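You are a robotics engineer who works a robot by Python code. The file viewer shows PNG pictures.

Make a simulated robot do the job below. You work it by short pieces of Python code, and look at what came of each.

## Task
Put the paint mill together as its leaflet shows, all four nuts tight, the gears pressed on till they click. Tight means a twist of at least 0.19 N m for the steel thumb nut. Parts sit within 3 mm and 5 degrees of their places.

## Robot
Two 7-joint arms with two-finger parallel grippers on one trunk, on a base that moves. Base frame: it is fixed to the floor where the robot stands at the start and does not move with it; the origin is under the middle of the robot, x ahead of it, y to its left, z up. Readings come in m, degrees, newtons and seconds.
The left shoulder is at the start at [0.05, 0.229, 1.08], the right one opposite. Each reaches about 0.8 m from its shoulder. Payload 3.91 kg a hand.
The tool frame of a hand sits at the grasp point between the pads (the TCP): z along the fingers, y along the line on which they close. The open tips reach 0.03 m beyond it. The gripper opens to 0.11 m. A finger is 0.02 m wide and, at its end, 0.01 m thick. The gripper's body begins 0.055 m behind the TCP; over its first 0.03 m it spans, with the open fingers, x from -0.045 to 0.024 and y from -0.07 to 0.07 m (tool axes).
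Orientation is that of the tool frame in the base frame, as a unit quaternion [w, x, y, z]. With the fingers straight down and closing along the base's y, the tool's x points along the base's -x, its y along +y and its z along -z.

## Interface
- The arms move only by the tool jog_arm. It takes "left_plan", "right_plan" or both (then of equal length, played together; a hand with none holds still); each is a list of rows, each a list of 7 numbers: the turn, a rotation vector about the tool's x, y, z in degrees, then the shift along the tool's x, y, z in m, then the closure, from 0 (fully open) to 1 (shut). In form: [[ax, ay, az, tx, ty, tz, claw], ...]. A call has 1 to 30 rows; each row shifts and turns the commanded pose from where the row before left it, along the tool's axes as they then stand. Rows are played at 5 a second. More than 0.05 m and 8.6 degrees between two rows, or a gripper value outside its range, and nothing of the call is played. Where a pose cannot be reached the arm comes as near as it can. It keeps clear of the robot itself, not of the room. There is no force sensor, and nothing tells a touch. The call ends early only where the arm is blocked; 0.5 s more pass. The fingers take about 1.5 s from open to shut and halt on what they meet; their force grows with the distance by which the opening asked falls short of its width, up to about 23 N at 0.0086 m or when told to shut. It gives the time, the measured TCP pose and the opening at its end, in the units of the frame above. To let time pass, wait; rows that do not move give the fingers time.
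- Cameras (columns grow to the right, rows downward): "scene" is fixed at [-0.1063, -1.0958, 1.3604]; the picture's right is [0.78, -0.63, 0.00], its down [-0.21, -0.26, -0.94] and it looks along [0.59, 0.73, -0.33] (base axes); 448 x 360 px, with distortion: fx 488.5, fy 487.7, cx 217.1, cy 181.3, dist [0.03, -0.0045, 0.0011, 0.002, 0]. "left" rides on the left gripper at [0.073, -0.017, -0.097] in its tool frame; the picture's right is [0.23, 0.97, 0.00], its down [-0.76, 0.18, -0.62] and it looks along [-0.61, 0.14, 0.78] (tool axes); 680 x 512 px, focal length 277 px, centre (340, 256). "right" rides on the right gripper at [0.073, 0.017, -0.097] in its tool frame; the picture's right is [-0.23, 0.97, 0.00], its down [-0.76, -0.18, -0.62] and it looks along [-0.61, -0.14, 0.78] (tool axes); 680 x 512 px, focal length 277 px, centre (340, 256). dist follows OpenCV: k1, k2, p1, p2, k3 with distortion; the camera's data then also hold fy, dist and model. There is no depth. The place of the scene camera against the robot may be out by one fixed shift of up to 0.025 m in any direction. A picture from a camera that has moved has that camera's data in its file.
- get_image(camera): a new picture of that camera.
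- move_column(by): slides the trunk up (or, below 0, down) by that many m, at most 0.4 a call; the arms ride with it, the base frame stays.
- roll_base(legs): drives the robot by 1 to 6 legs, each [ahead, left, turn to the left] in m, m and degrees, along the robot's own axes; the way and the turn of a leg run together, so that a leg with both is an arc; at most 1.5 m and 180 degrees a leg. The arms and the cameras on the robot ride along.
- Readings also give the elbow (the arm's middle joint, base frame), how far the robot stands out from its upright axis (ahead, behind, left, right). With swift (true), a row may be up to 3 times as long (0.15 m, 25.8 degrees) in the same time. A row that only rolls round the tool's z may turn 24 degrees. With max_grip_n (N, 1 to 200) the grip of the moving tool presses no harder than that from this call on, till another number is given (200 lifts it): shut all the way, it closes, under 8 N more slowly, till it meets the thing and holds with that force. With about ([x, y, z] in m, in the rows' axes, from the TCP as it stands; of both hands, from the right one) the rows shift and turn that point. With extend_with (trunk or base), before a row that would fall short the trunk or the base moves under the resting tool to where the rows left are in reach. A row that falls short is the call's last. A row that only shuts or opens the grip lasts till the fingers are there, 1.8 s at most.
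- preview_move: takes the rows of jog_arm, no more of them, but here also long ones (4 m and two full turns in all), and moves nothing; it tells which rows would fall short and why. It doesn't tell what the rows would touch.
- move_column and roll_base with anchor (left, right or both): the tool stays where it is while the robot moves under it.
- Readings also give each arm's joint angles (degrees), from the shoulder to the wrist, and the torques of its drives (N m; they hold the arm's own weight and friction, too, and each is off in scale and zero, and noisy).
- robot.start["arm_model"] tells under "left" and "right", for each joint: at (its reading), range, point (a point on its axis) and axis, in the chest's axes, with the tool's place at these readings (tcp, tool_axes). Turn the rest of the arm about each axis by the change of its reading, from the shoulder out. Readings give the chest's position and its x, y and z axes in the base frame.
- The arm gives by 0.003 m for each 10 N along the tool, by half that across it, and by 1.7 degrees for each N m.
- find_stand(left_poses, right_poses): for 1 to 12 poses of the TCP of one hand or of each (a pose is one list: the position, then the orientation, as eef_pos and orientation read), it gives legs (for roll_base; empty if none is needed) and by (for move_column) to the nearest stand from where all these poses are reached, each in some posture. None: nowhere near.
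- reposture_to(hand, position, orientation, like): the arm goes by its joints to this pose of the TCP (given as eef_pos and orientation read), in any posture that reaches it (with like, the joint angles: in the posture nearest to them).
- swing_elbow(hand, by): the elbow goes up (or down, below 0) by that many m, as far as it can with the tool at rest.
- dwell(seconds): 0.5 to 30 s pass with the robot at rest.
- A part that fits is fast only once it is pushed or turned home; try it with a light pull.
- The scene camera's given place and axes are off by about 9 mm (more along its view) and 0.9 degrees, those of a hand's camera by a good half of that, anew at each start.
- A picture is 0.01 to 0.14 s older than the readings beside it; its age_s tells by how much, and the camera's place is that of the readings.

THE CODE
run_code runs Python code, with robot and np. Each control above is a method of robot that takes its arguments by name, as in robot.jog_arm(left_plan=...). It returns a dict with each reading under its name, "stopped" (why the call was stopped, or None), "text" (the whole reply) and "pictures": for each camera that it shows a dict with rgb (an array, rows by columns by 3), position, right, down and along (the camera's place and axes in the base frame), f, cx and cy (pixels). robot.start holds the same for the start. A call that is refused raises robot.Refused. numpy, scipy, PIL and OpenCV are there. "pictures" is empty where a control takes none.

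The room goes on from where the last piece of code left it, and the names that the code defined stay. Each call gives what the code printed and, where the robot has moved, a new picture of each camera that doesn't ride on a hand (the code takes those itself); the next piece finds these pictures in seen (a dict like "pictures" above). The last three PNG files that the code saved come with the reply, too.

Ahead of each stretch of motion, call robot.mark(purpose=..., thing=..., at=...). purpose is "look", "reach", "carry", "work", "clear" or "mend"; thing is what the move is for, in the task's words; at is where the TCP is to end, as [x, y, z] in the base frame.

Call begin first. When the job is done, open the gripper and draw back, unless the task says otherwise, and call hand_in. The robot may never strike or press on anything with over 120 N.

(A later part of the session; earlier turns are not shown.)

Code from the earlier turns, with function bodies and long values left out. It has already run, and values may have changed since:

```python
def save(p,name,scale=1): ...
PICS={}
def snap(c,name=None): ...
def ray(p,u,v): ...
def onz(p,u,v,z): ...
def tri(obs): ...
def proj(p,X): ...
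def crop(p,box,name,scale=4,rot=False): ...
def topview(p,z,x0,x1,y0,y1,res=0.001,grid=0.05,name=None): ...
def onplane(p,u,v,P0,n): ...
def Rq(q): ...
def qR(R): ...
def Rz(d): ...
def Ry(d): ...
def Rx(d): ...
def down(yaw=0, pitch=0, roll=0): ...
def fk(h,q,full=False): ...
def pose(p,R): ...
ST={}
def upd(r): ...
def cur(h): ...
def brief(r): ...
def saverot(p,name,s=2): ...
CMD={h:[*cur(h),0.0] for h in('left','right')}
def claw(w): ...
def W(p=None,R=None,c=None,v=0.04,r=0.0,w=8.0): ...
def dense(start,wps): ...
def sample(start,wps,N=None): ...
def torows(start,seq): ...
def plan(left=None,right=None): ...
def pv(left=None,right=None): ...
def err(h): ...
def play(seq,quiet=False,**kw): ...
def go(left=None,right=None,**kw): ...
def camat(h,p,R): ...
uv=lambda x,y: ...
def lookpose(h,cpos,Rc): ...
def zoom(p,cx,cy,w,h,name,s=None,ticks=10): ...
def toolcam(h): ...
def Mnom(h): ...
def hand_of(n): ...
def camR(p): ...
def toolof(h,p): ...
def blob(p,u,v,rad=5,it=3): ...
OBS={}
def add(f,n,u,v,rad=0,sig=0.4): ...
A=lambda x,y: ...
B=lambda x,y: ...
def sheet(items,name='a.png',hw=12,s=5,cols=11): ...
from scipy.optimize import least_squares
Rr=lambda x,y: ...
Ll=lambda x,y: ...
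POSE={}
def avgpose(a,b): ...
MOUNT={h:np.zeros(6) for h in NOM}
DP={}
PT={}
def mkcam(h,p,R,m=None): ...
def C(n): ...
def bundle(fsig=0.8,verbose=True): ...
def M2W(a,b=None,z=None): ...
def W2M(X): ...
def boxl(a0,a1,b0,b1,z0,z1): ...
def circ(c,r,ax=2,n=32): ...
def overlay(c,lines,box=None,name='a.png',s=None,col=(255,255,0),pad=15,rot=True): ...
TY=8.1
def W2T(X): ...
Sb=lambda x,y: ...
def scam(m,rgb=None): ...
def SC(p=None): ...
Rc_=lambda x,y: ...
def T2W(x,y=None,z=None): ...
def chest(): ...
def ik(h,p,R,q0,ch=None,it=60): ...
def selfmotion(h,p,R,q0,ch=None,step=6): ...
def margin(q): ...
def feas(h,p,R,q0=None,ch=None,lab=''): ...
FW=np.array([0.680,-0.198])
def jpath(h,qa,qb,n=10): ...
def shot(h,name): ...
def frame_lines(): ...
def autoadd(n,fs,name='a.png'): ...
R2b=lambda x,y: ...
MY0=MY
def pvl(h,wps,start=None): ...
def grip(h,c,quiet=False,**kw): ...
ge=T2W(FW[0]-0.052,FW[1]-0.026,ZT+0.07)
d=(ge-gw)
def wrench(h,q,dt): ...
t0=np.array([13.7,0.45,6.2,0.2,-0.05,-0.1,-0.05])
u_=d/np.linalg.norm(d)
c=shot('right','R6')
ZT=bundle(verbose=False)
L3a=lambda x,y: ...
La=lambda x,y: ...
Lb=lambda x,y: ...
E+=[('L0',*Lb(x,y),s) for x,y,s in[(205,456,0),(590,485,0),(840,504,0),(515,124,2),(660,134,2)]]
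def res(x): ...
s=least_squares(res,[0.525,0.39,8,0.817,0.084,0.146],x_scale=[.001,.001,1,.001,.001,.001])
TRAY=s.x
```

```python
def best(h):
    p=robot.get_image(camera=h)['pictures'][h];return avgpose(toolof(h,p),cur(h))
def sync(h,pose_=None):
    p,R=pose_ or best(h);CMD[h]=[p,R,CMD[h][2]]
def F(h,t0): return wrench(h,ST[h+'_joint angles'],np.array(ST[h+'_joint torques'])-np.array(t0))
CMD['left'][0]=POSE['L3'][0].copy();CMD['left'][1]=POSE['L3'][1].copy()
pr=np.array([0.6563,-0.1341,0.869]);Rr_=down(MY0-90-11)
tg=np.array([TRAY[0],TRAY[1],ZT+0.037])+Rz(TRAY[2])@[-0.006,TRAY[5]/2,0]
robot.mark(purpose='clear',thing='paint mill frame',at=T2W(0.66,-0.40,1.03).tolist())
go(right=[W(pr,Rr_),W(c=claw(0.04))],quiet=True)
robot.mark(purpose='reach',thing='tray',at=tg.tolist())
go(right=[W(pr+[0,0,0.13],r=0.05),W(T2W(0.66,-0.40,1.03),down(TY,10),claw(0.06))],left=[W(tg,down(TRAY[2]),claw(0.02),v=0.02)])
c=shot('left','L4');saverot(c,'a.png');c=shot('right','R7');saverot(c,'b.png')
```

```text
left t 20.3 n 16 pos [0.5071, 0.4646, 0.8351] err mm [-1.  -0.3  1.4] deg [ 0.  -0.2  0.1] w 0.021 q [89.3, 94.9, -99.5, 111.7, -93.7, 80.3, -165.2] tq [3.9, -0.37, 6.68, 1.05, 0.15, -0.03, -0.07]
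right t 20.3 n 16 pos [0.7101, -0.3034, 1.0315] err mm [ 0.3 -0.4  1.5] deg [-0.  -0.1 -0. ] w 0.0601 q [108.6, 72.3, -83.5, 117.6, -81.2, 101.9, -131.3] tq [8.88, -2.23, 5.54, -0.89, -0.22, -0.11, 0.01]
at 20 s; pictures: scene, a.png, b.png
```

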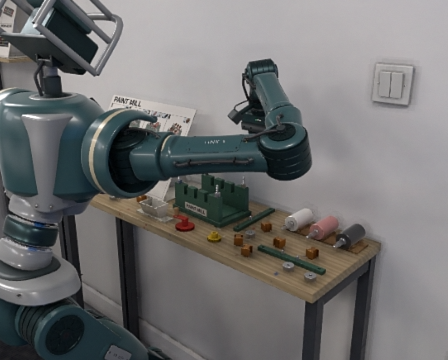

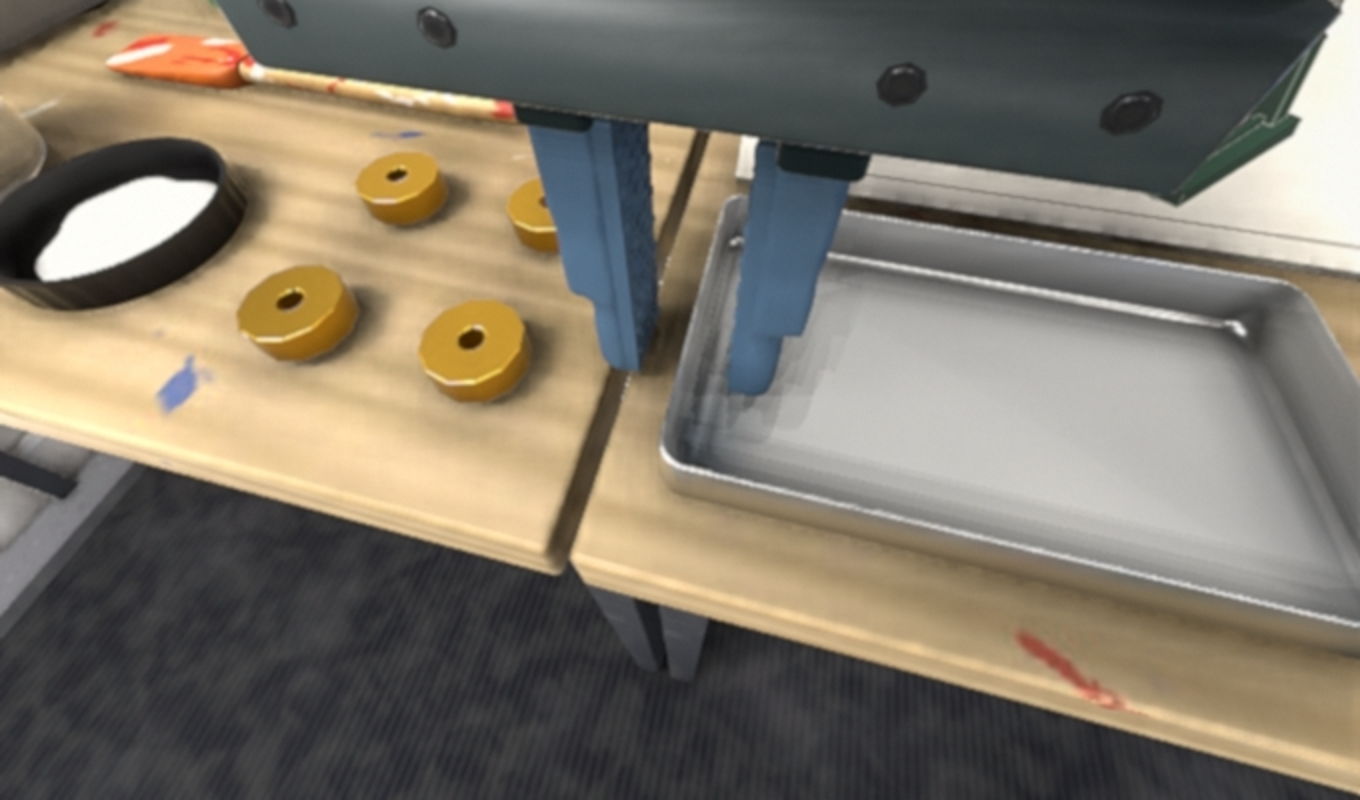

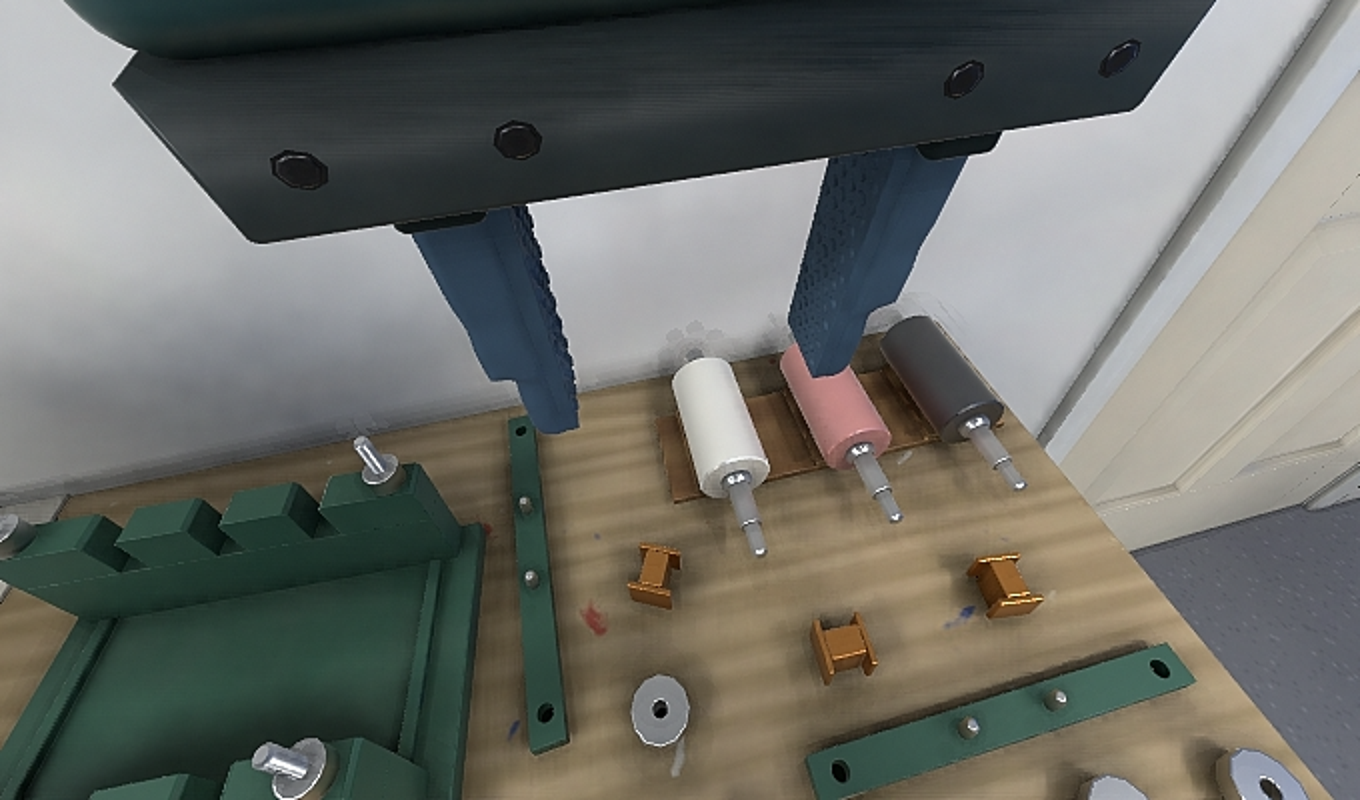

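```python
grip('left',1.0)
tl0=np.array(ST['left_joint torques'])
robot.mark(purpose='carry',thing='tray',at=T2W(0.677,-0.114,0.85).tolist())
go(left=[W(tg+[0,0,0.03],v=0.015),W(T2W(0.555,0.36,0.96),v=0.03)])
c=shot('left','L5');saverot(c,'a.png')
def tray_lines(): return [np.array([[-.042,-.075,z],[.042,-.075,z],[.042,.075,z],[-.042,.075,z],[-.042,-.075,z]]) for z in(0.019,0.0)]
TRAYW=[l@Rz(TRAY[2]).T+[TRAY[0],TRAY[1],ZT] for l in tray_lines()]
p4,R4=POSE['L4'];TRAYT=[(l-p4)@R4 for l in TRAYW]
p5,R5=POSE['L5']
overlay(c,[l@R5.T+p5 for l in TRAYT],(0,50,400,330),'b.png',3)
overlay(C('L4'),TRAYW,(0,50,400,330),'c.png',3);
```

```text
left t 21.1 n 1 pos [0.5071, 0.4646, 0.8352] err mm [-1.  -0.3  1.5] deg [ 0.  -0.2  0.1] w 0.0023 q [89.3, 94.9, -99.5, 111.7, -93.7, 80.3, -165.2] tq [3.76, -0.56, 6.56, 0.79, 0.1, -0.02, -0.1]
left t 22.9 n 7 pos [0.4967, 0.4347, 0.9615] err mm [-2.   0.1  1.5] deg [ 0.1 -0.1  0.1] w 0.0023 q [98.5, 95.5, -83.5, 117.8, -83.7, 103.4, -159.3] tq [4.04, -3.33, 6.88, -0.05, 0.39, 0.01, -0.03]
b.png raw u = 399.5 - X/3 ; v = 329.5 - Y/3
c.png raw u = 399.5 - X/3 ; v = 329.5 - Y/3
at 23 s; pictures: scene, a.png, b.png, c.png
```

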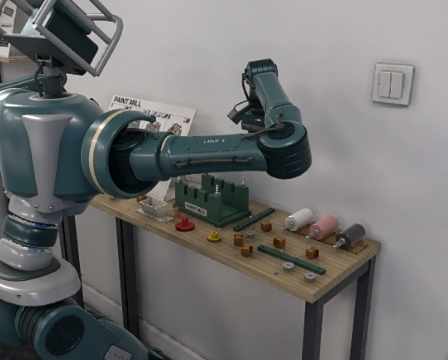

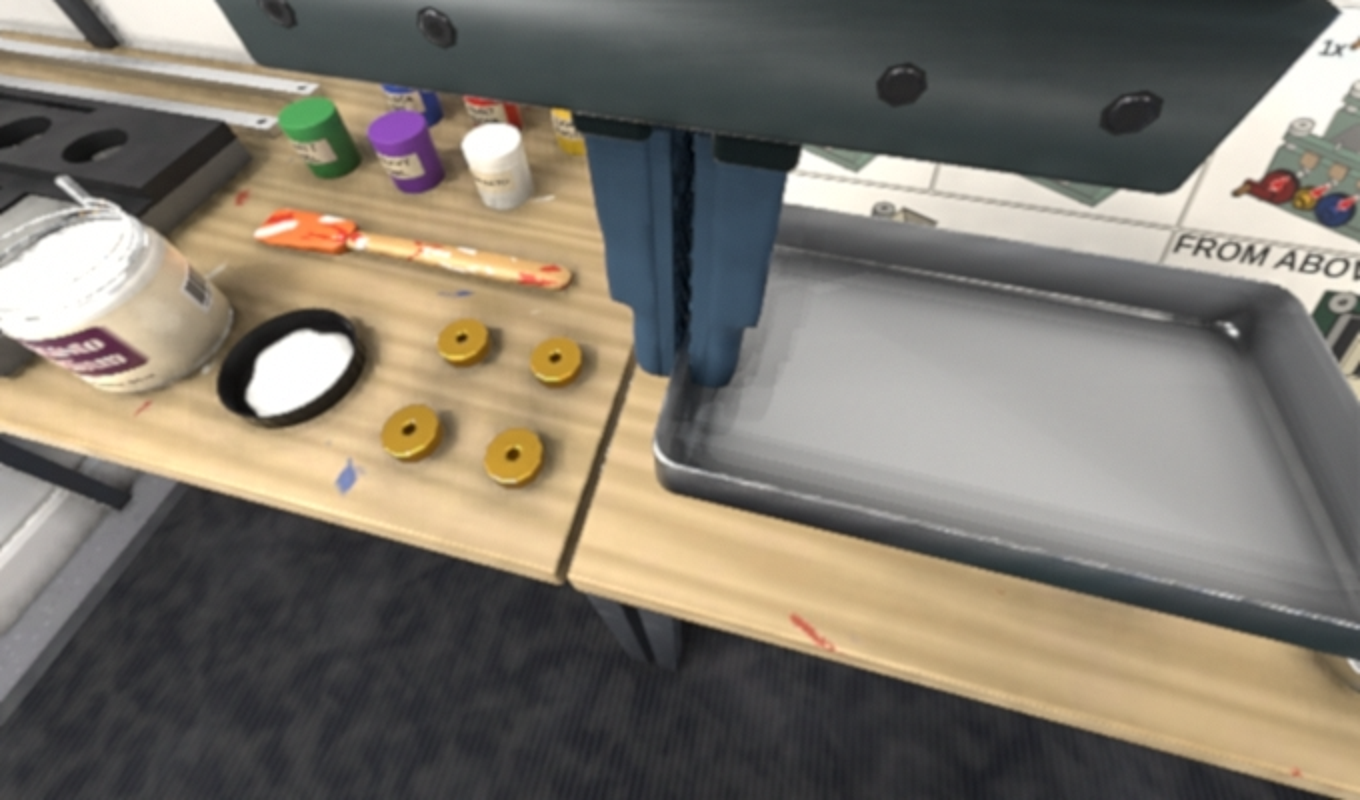

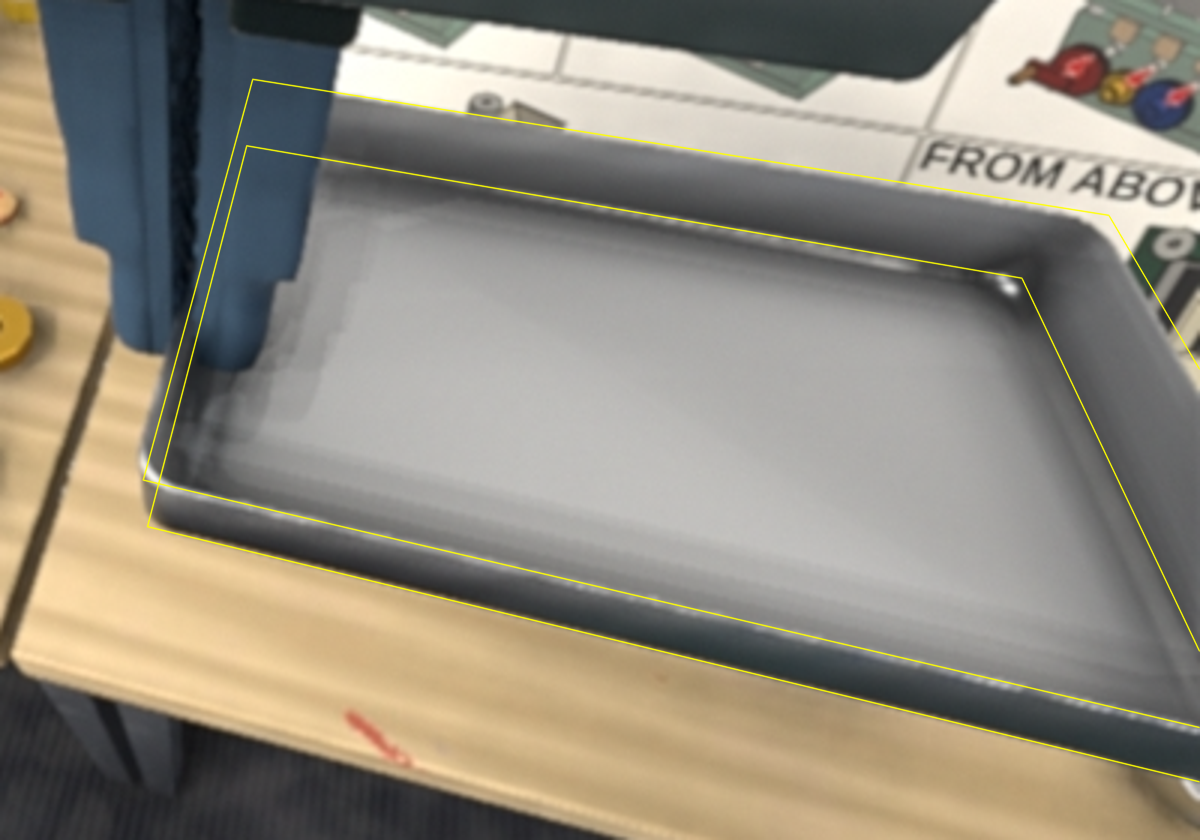

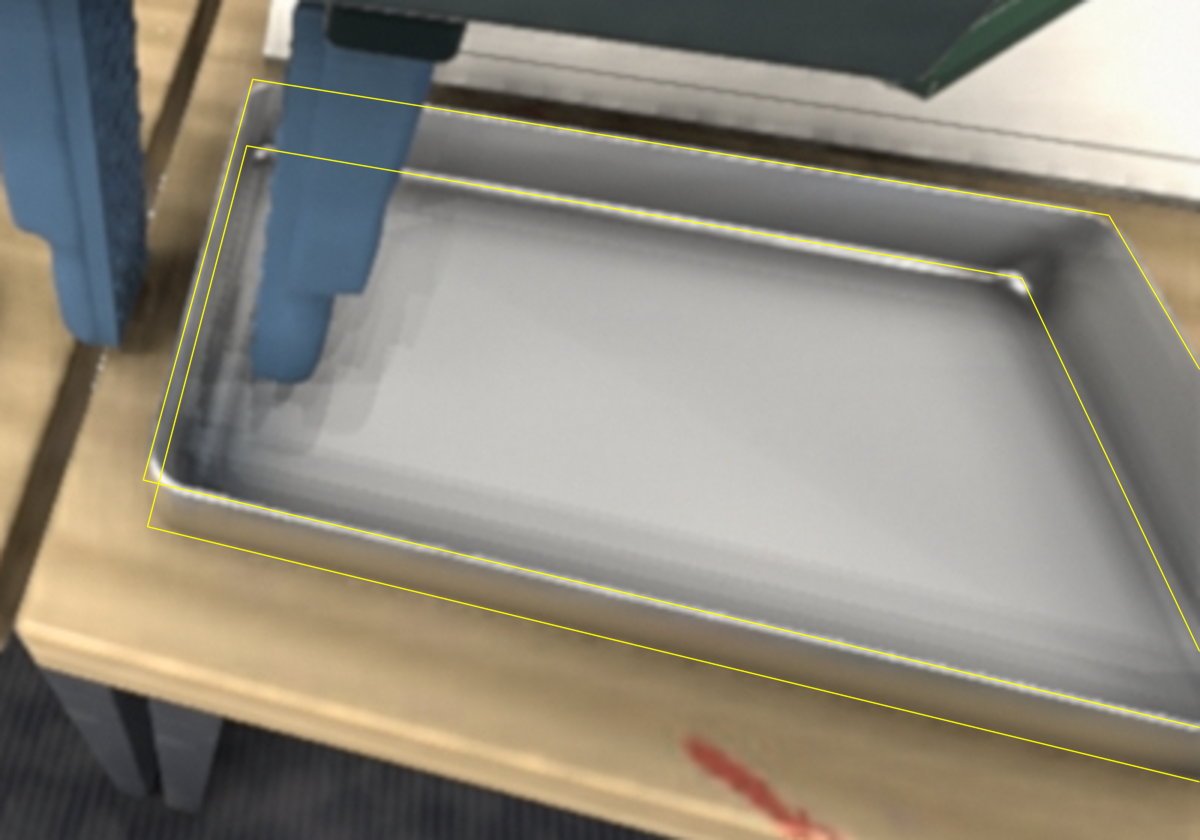

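```python
add('bar2r','R7',*A(1160,668),7)
autoadd('R7',['nutB','bar1f','bar1r','bar2l'],'b.png')
zoom(PICS['R7'],555,100,250,200,'a.png',5)
zoom(PICS['R7'],260,180,210,140,'c.png',6)
```

```text
nutB 0.3 0.2; bar1f 0.2 -0.0; bar1r 0.3 0.2; bar2l 0.5 -0.3; 
a.png raw u = 679.5 - X/5 ; v = 199.5 - Y/5
c.png raw u = 364.5 - X/6 ; v = 249.5 - Y/6
at 23 s; pictures: b.png, a.png, c.png
```

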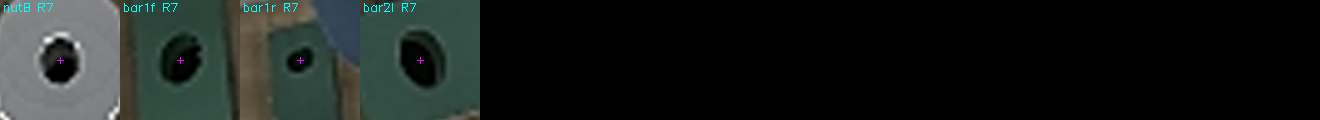

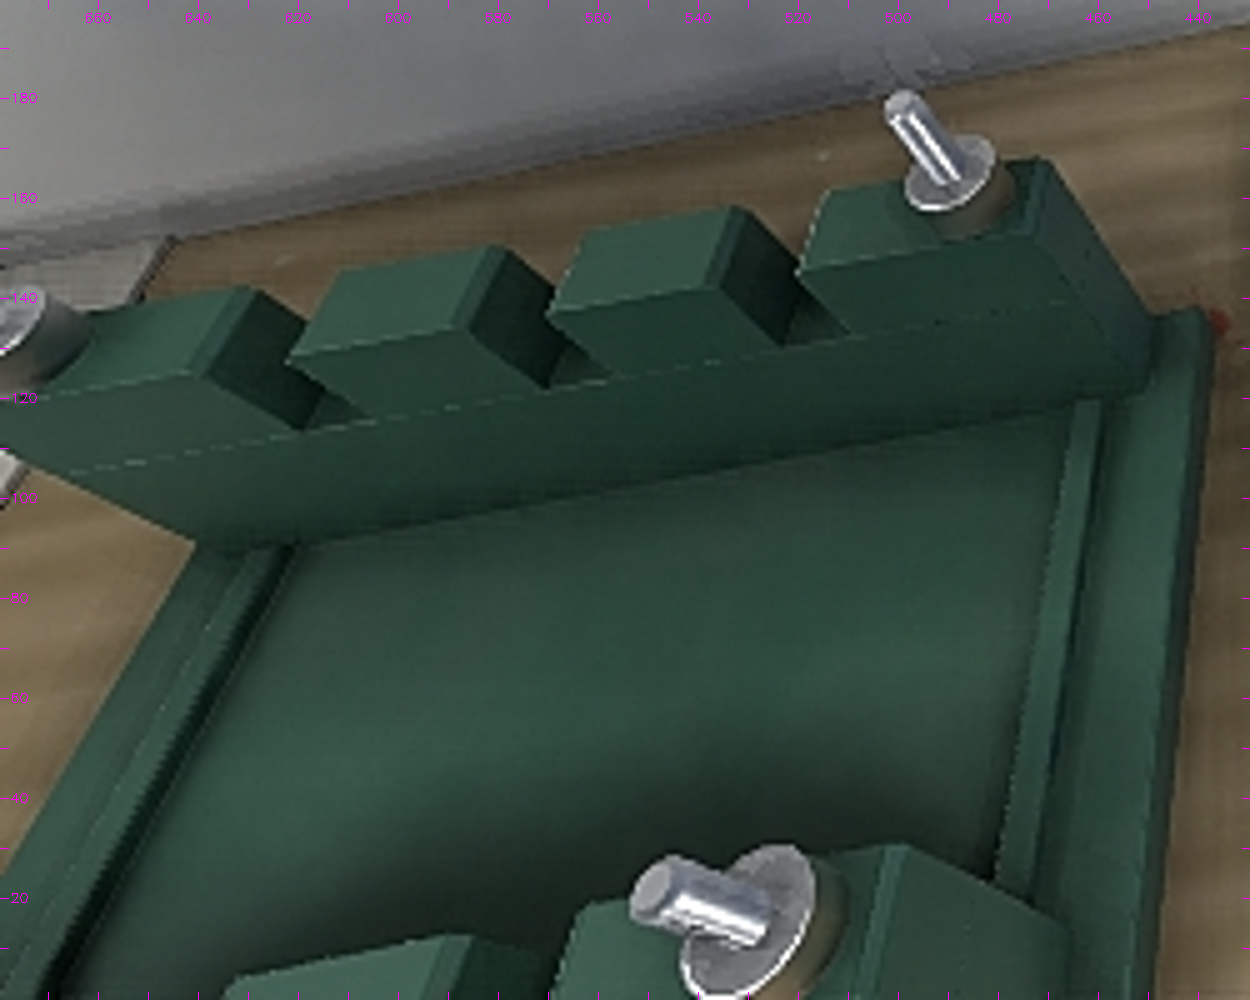

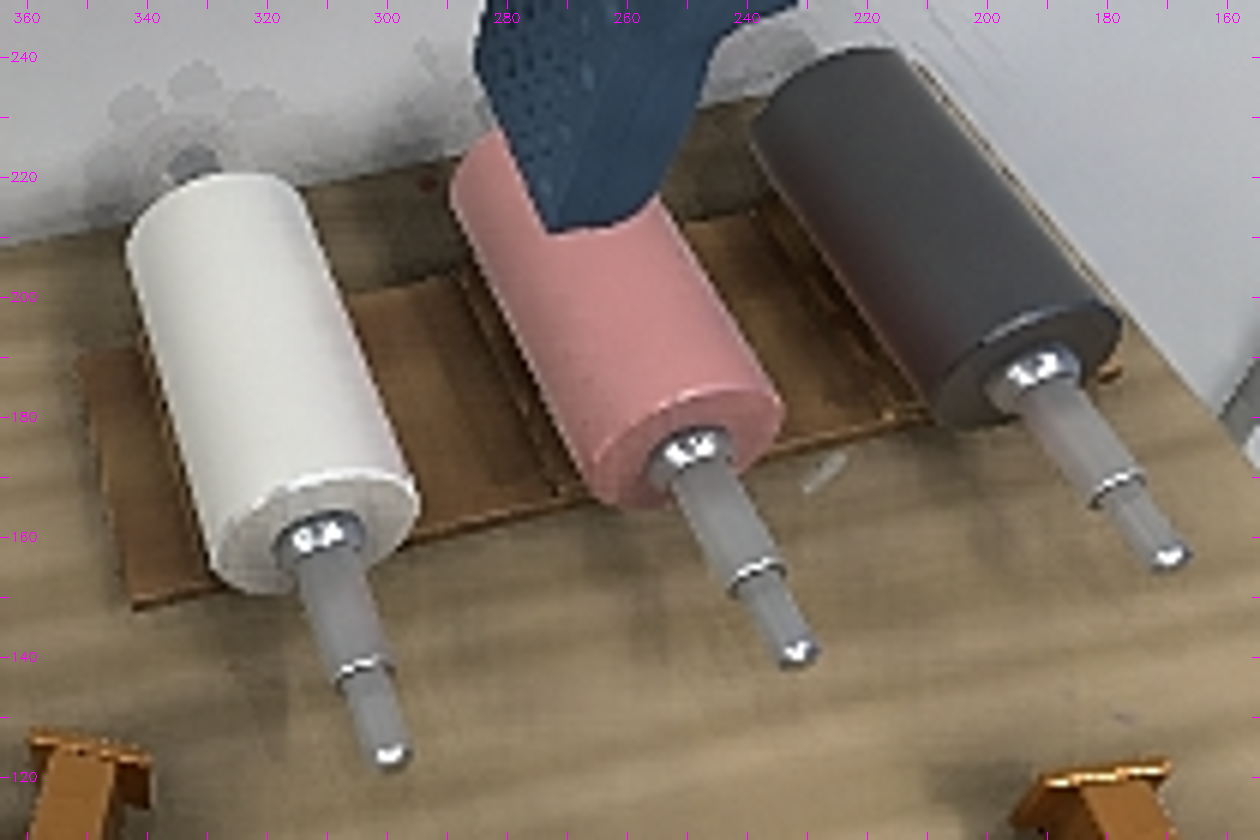

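```python
ZT=bundle(verbose=False);print(ZT,MOUNT)
R7a=lambda x,y:(679.5-x/5,199.5-y/5)
# dims: A stud half-spacing a, Bs stud half-spacing b, zs stud top, zc collar top, zf slot floor, hw slot half width, pit pitch
def fpt(k,D):
    A_,Bs,zs,zc,zf,hw,pit=D
    if k[0] in'sc': return [A_*(1 if k[1]=='R' else -1),Bs*(1 if k[2]=='L' else -1),zs if k[0]=='s' else zc]
    a={'f':-A_-0.008,'g':-A_+0.008,'h':A_-0.008,'i':A_+0.008}[k[0]]
    return [a,(2-int(k[1]))*pit+(hw if k[2]=='l' else -hw),zf]
FO=[(0,k,n,*OBS[k][n]) for k in['sFL','sRL','sFR','sRR','cFL','cRL','cFR','cRR','f1l','f1r','f2l','f2r'] for n in OBS[k]]
FO+=[(0,k,'R2',*R2b(x,y),0.6) for k,x,y in[('h1r',327,826),('h1l',280,922),('h2l',430,627),('h2r',462,546),('h3l',541,388),('h3r',567,322),('f3l',1047,432),('f3r',1060,367)]]
FO+=[(1,k,'R7',*R7a(x,y),0.6) for k,x,y in[('sRR',903,101),('cRR',950,173),('sFR',652,892),('cFR',749,922),('h1l',300,429),('h1r',364,418),('h2l',546,388),('h2r',612,377),('h3l',783,345),('h3r',850,334)]]
def fres(x):
    out=[]
    for st,k,n,u,v,sg in FO:
        P=x[7+3*st:10+3*st];X=Rz(P[2])@fpt(k,x[:7])+[P[0],P[1],ZT];out.append((proj(C(n),X)[0]-[u,v])/sg)
    return np.ravel(out)
s=least_squares(fres,[0.052,0.0785,0.117,0.095,0.062,0.006,0.042,0.75,-0.052,17,0.70,-0.09,5],x_scale=[.001]*9+[1,.001,.001,1],loss='soft_l1')
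print(s.x,np.sqrt((s.fun**2).mean()));print(s.fun[-20:].round(1))
DIM=s.x[:7];MO=np.array([s.x[10],s.x[11],ZT]);MY=s.x[12];MO0=np.array([s.x[7],s.x[8],ZT]);print(W2T(MO),MY,np.linalg.norm(MO-MO0))
for x,y in[(1070,410),(998,870),(1100,410),(1035,880),(275,548),(50,970),(250,548)]: print(W2M(onz(C('R7'),*R7a(x,y),ZT+0.021)))
for x,y in[(295,547),(62,995)]: print('base',W2M(onz(C('R7'),*R7a(x,y),ZT+0.015)))
```

```text
0.7969194333501138 {'left': array([ 0.0027,  0.0017,  0.0045,  0.0028,  0.004 , -0.0026]), 'right': array([-0.0011,  0.003 , -0.0002, -0.0027, -0.0002, -0.0002])}
[ 0.0518  0.0782  0.1182  0.0963  0.0618  0.0062  0.0422  0.7493 -0.0523 16.7766  0.7061 -0.0907  4.2459] 0.8715341305504459
[ 0.9 -2.  -0.5 -0.9 -0.5  1.3  0.3 -0.   0.5  0.  -2.4  0.4  0.8  0.1 -0.8  0.4  0.5 -0.9  0.  -0.7]
[ 0.6863 -0.1893  0.7969] 4.245871453210499 0.057728325587675024
[ 0.0421 -0.0758  0.021 ]
[-0.0345 -0.0773  0.021 ]
[ 0.0409 -0.0821  0.021 ]
[-0.0369 -0.0838  0.021 ]
[0.0423 0.0786 0.021 ]
[-0.0218  0.077   0.021 ]
[0.0432 0.0837 0.021 ]
base [0.0448 0.0801 0.015 ]
base [-0.0241  0.0782  0.015 ]
at 23 s; pictures: none, as the robot has not moved
```

```python
r=upd(robot.roll_base(legs=[[-0.004,-0.10,0]]));brief(r);print(r['robot x, y, heading'])
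sync('left');sync('right')
# tray in the tool frame (centre of its bottom, axes)
TRp=R4.T@(np.array([TRAY[0],TRAY[1],ZT])-p4)+[0,0.0012,0];TRR=R4.T@Rz(TRAY[2])
def hold_pose(objp,objR,inp,inR):
    R=objR@inR.T;return np.array(objp)-R@inp,R
pa,Ra=hold_pose(M2W(0,0,0.128),Rz(MY),TRp,TRR);print(pa,W2T(pa),cur('left')[0])
wp=[W(T2W(0.585,0.0,0.975),r=0.08),W(pa,Ra,v=0.03)]
pv(left=wp);
```

```text
t 24.3 stopped None
left [0.5114, 0.3329, 0.962] [0.002, -0.07, 0.998, 0.002] w 0.0023 q [98.5, 95.4, -83.5, 117.8, -83.8, 103.4, -159.3] elb [0.2233, 0.3798, 1.075]
right [0.7228, -0.4057, 1.0303] [0.088, -0.069, 0.994, 0.006] w 0.0601 q [111.2, 72.3, -86.4, 117.6, -80.7, 101.2, -131.4] elb [0.5228, -0.6405, 1.1203]
[0.2828, -0.1608, 10.3]
[ 0.6934 -0.0175  0.9631] [ 0.684  -0.115   0.9631] [0.5114 0.3329 0.962 ]
{'left': 13} every row is in reach
at 24 s; pictures: scene
```

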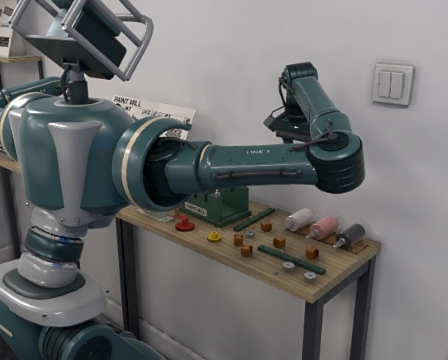

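```python
go(left=wp)
c=shot('left','L6');p6,R6=POSE['L6']
TRAYT=[l@TRR.T+TRp for l in tray_lines()]
def frame_lines():
    A_,Bs,zs,zc,zf,hw,pit=DIM
    L_=[]
    for s in(-1,1):
        for b0,b1 in[(-0.089,-pit-hw),(-pit+hw,-hw),(hw,pit-hw),(pit+hw,0.089)]:
            L_+=boxl(s*(A_-0.008),s*(A_+0.008),b0,b1,zf,0.0855)
        for t in(-1,1): L_+=[circ([s*A_,t*Bs,zc],0.008),circ([s*A_,t*Bs,zs],0.003)]
    return L_
def vis(c,ls): return [l for l in ls if ((l-c['position'])@c['along']).min()>0.02]
overlay(c,vis(c,[M2W(l) for l in frame_lines()]),(0,0,450,330),'a.png',3)
print([W2M(l@R6.T+p6) for l in TRAYT][1])
c=shot('right','R8');saverot(c,'b.png')
```

```text
left t 27.3 n 13 pos [0.6912, -0.0171, 0.964] err mm [-2.2  0.4  0.9] deg [-0.2 -0.1  0.1] w 0.0023 q [98.2, 26.5, -86.2, 100.6, -81.7, 95.6, -111.3] tq [10.7, -0.71, 7.25, -0.77, 0.05, -0.14, -0.15]
a.png raw u = 449.5 - X/3 ; v = 329.5 - Y/3
[[-0.043  -0.0742  0.1294]
 [ 0.041  -0.074   0.1296]
 [ 0.0407  0.076   0.1292]
 [-0.0433  0.0758  0.129 ]
 [-0.043  -0.0742  0.1294]]
at 27 s; pictures: scene, a.png, b.png
```

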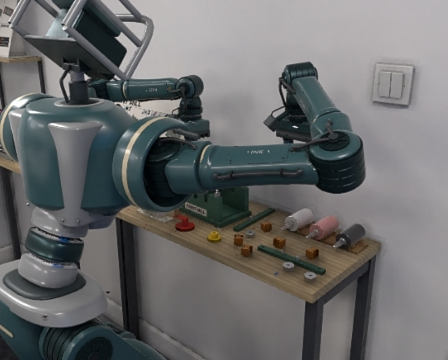

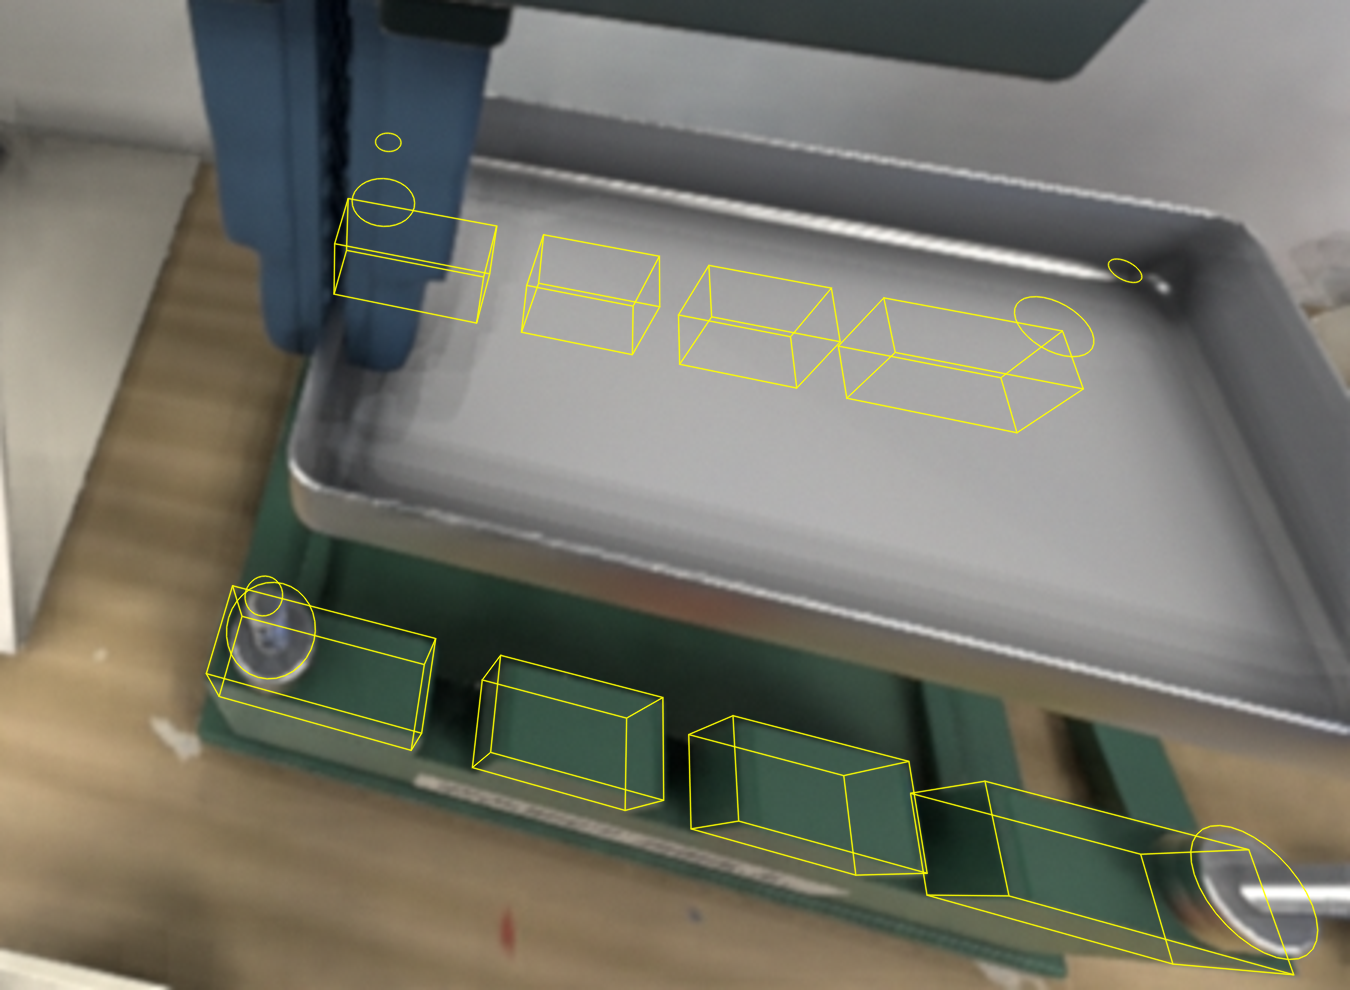

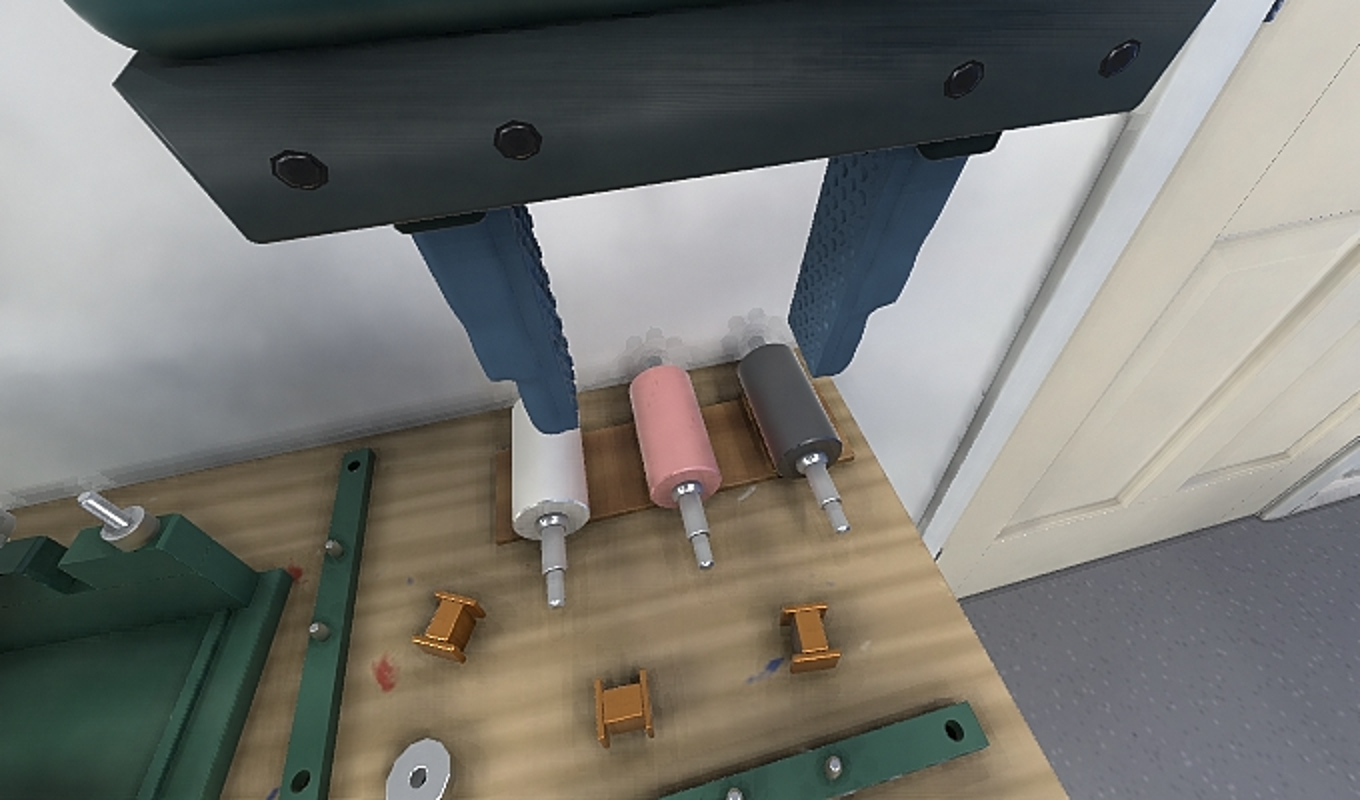

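```python
def rel(h,d,R=None,c=None,v=0.02,**kw): return go(**{h:[W(CMD[h][0]+np.array(d),R,c,v=v)]},**kw)
rel('left',Rz(MY)@[0.0003,-0.0008,-0.037])
c=shot('left','L7');p7,R7=POSE['L7']
print([W2M(l@R7.T+p7) for l in TRAYT][1])
overlay(c,vis(c,[M2W(l) for l in frame_lines()])+[l@R7.T+p7 for l in TRAYT],(0,0,450,330),'a.png',3)
zoom(PICS['L7'],200,110,400,200,'b.png',3);
```

```text
left t 28.2 n 2 pos [0.6916, -0.0194, 0.9264] err mm [-2.2 -1.2  0.3] deg [-0.2 -0.1  0.2] w 0.0023 q [94.6, 26.7, -88.5, 101.9, -85.6, 92.4, -110.6] tq [10.54, -1.29, 7.4, -0.69, 0.18, -0.08, -0.1]
[[-0.0432 -0.0761  0.0922]
 [ 0.0408 -0.0758  0.0924]
 [ 0.0402  0.0742  0.0919]
 [-0.0438  0.0739  0.0917]
 [-0.0432 -0.0761  0.0922]]
a.png raw u = 449.5 - X/3 ; v = 329.5 - Y/3
b.png raw u = 399.5 - X/3 ; v = 209.5 - Y/3
at 28 s; pictures: scene, a.png, b.png
```

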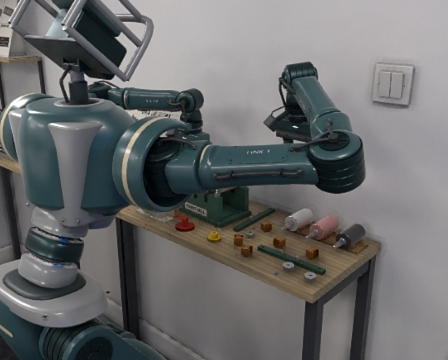

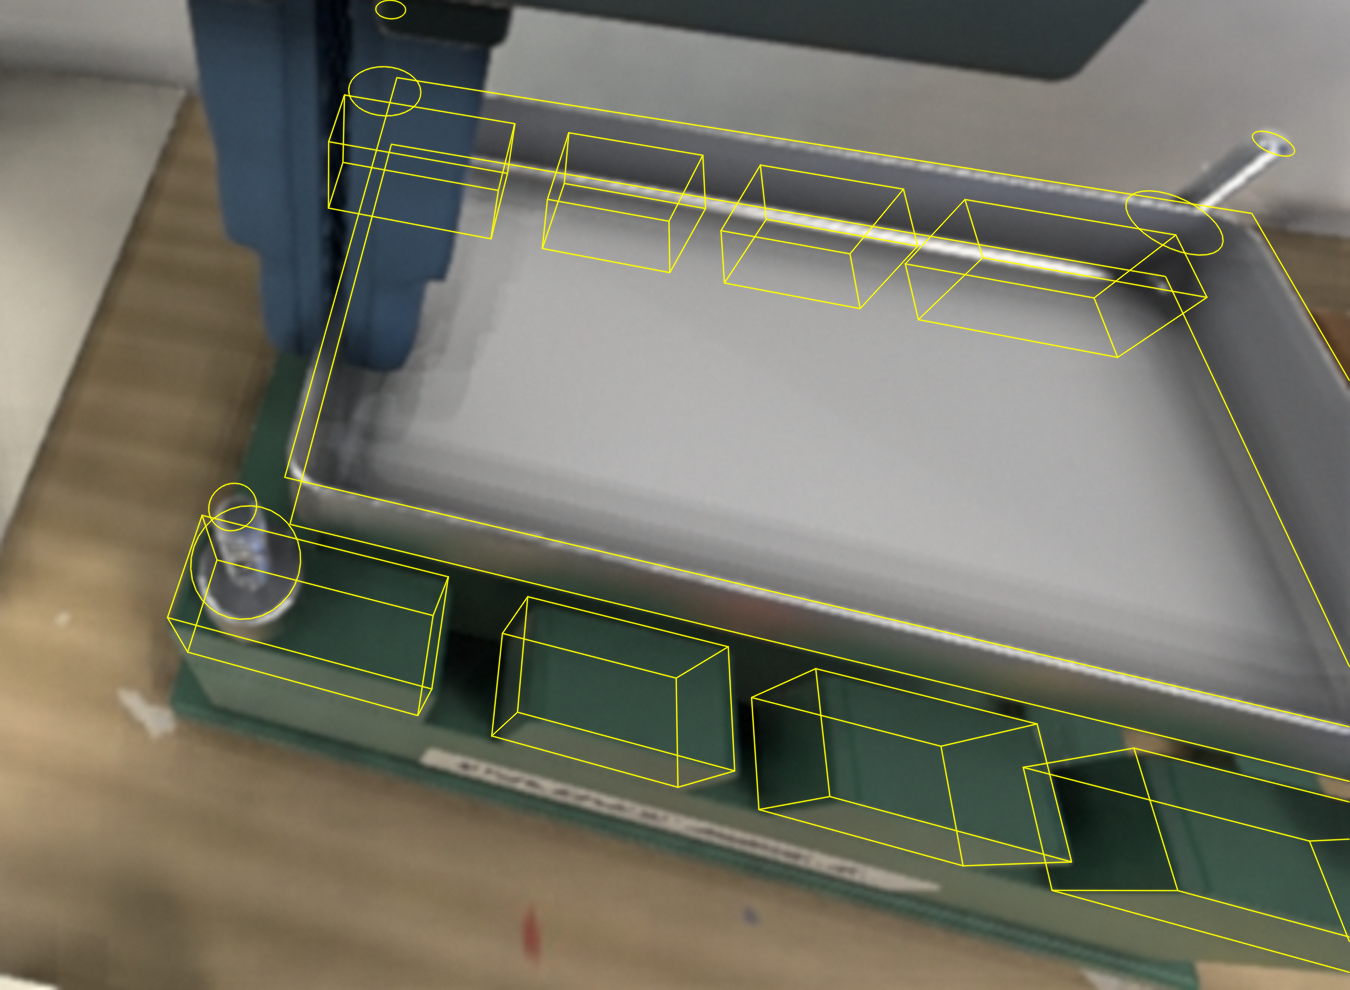

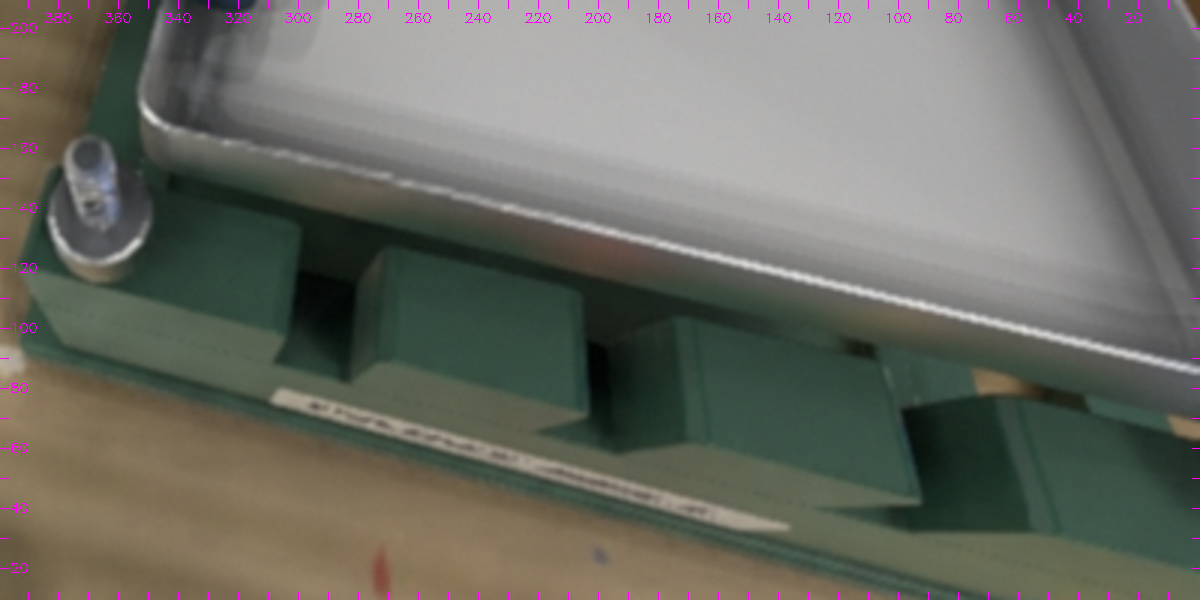

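```python
tl0=np.array(ST['left_joint torques'])
rel('left',Rz(MY)@[0.0004,0.0003,-0.065],v=0.013)
print(F('left',tl0))
c=shot('left','L8');p7,R7=POSE['L8']
print([W2M(l@R7.T+p7) for l in TRAYT][1])
ribs=[M2W(l) for l in boxl(-.044,.044,.077,.083,.015,.021)+boxl(-.044,.044,-.083,-.077,.015,.021)]
overlay(c,vis(c,ribs)+[l@R7.T+p7 for l in TRAYT],(0,0,450,330),'a.png',3)
saverot(c,'b.png');
```

```text
left t 29.9 n 7 pos [0.6941, -0.0183, 0.8616] err mm [-0.  -0.4  0.5] deg [-0.2 -0.1  0.2] w 0.0023 q [88.3, 26.8, -92.7, 101.7, -92.5, 86.6, -110.9] tq [10.85, -0.67, 7.25, 1.08, 0.05, -0.11, 0.0]
(array([-5.0561,  1.1118,  0.4387]), array([-0.1535, -1.0039,  0.0877]))
[[-0.041  -0.0751  0.0273]
 [ 0.043  -0.0749  0.0276]
 [ 0.0425  0.0751  0.0272]
 [-0.0415  0.0749  0.0269]
 [-0.041  -0.0751  0.0273]]
a.png raw u = 449.5 - X/3 ; v = 329.5 - Y/3
at 30 s; pictures: scene, a.png, b.png
```

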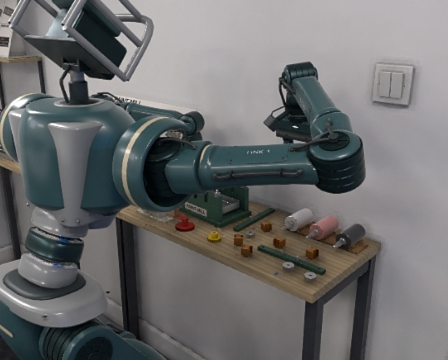

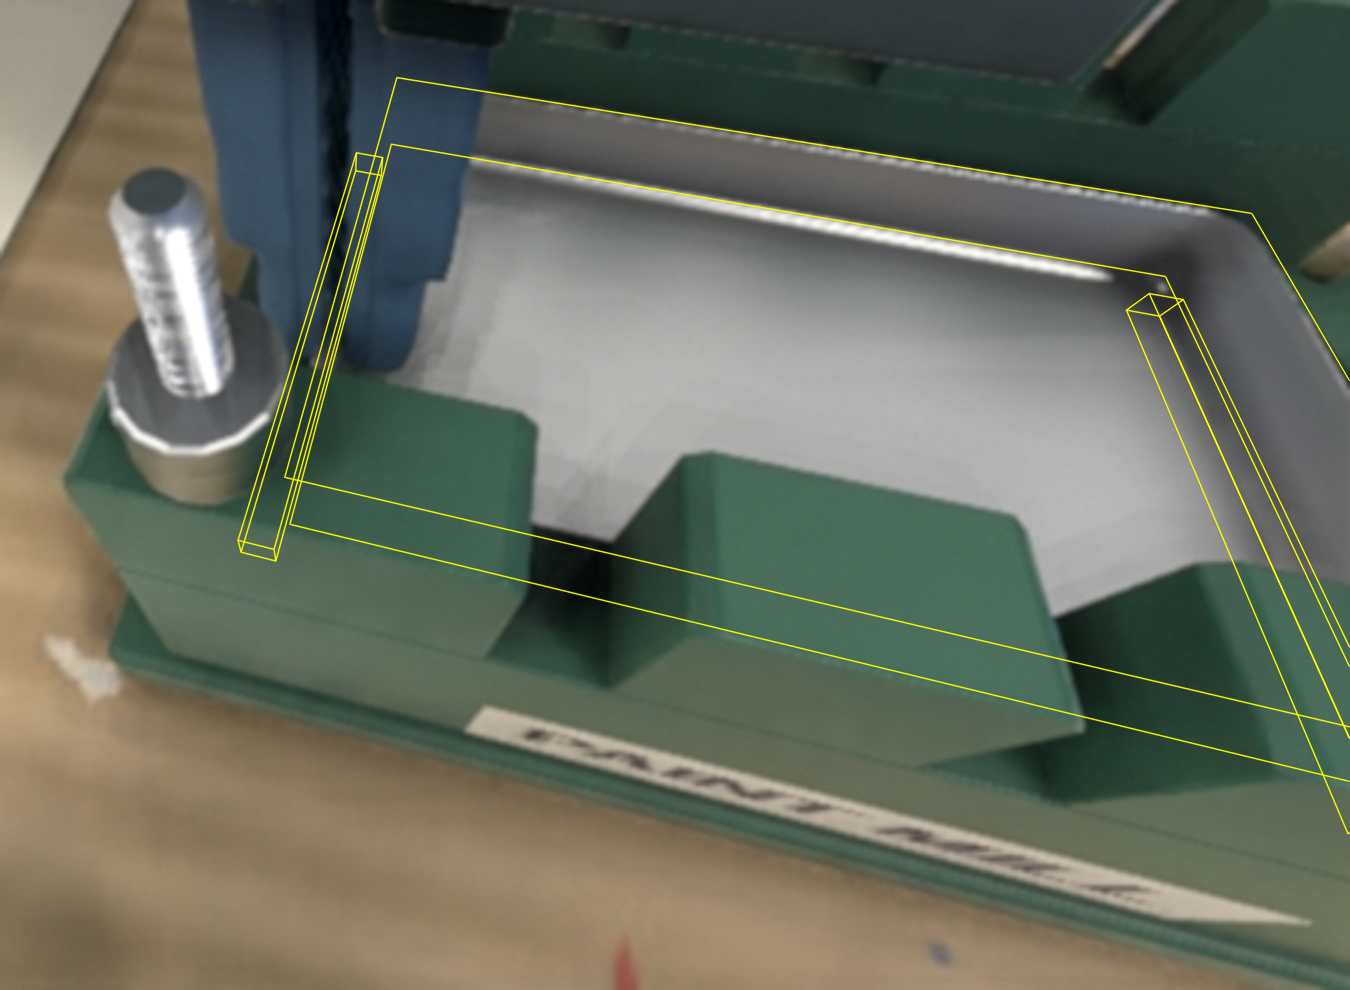

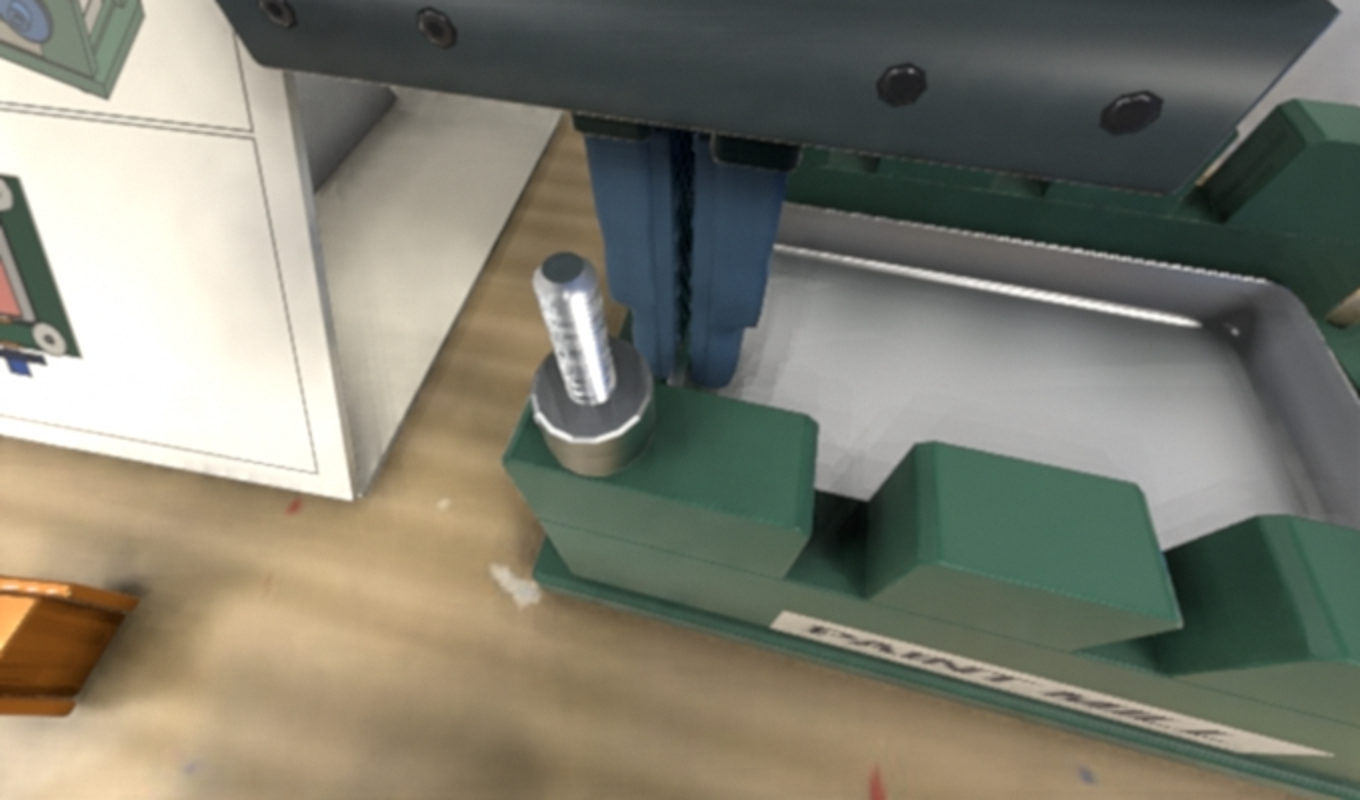

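```python
tl0=np.array(ST['left_joint torques'])
rel('left',Rz(MY)@[-0.0003,-0.0004,-0.0125],v=0.006)
print(F('left',tl0))
c=shot('left','L9');p7,R7=POSE['L9']
print([W2M(l@R7.T+p7) for l in TRAYT][1])
overlay(c,vis(c,ribs)+[l@R7.T+p7 for l in TRAYT],(0,0,450,330),'a.png',3)
overlay(SC(),[M2W(l+[0,0,0.015]) for l in tray_lines()],None,'c.png',12,rot=False);
```

```text
left t 31.2 n 4 pos [0.6927, -0.0179, 0.8538] err mm [-1.2  0.4  5.2] deg [-0.3 -0.1  0.2] w 0.0023 q [87.3, 26.8, -93.2, 101.7, -93.5, 85.8, -110.8] tq [8.49, -1.6, 5.28, 0.33, 0.11, -0.13, -0.09]
(array([ 2.4609, -1.7467, -6.5174]), array([ 0.2632,  0.4648, -0.0842]))
[[-0.0415 -0.0753  0.0186]
 [ 0.0425 -0.075   0.0188]
 [ 0.0419  0.075   0.0182]
 [-0.0421  0.0747  0.018 ]
 [-0.0415 -0.0753  0.0186]]
a.png raw u = 449.5 - X/3 ; v = 329.5 - Y/3
c.png raw u = 253.5 - X/12 ; v = 232.5 - Y/12
at 31 s; pictures: scene, a.png, c.png
```

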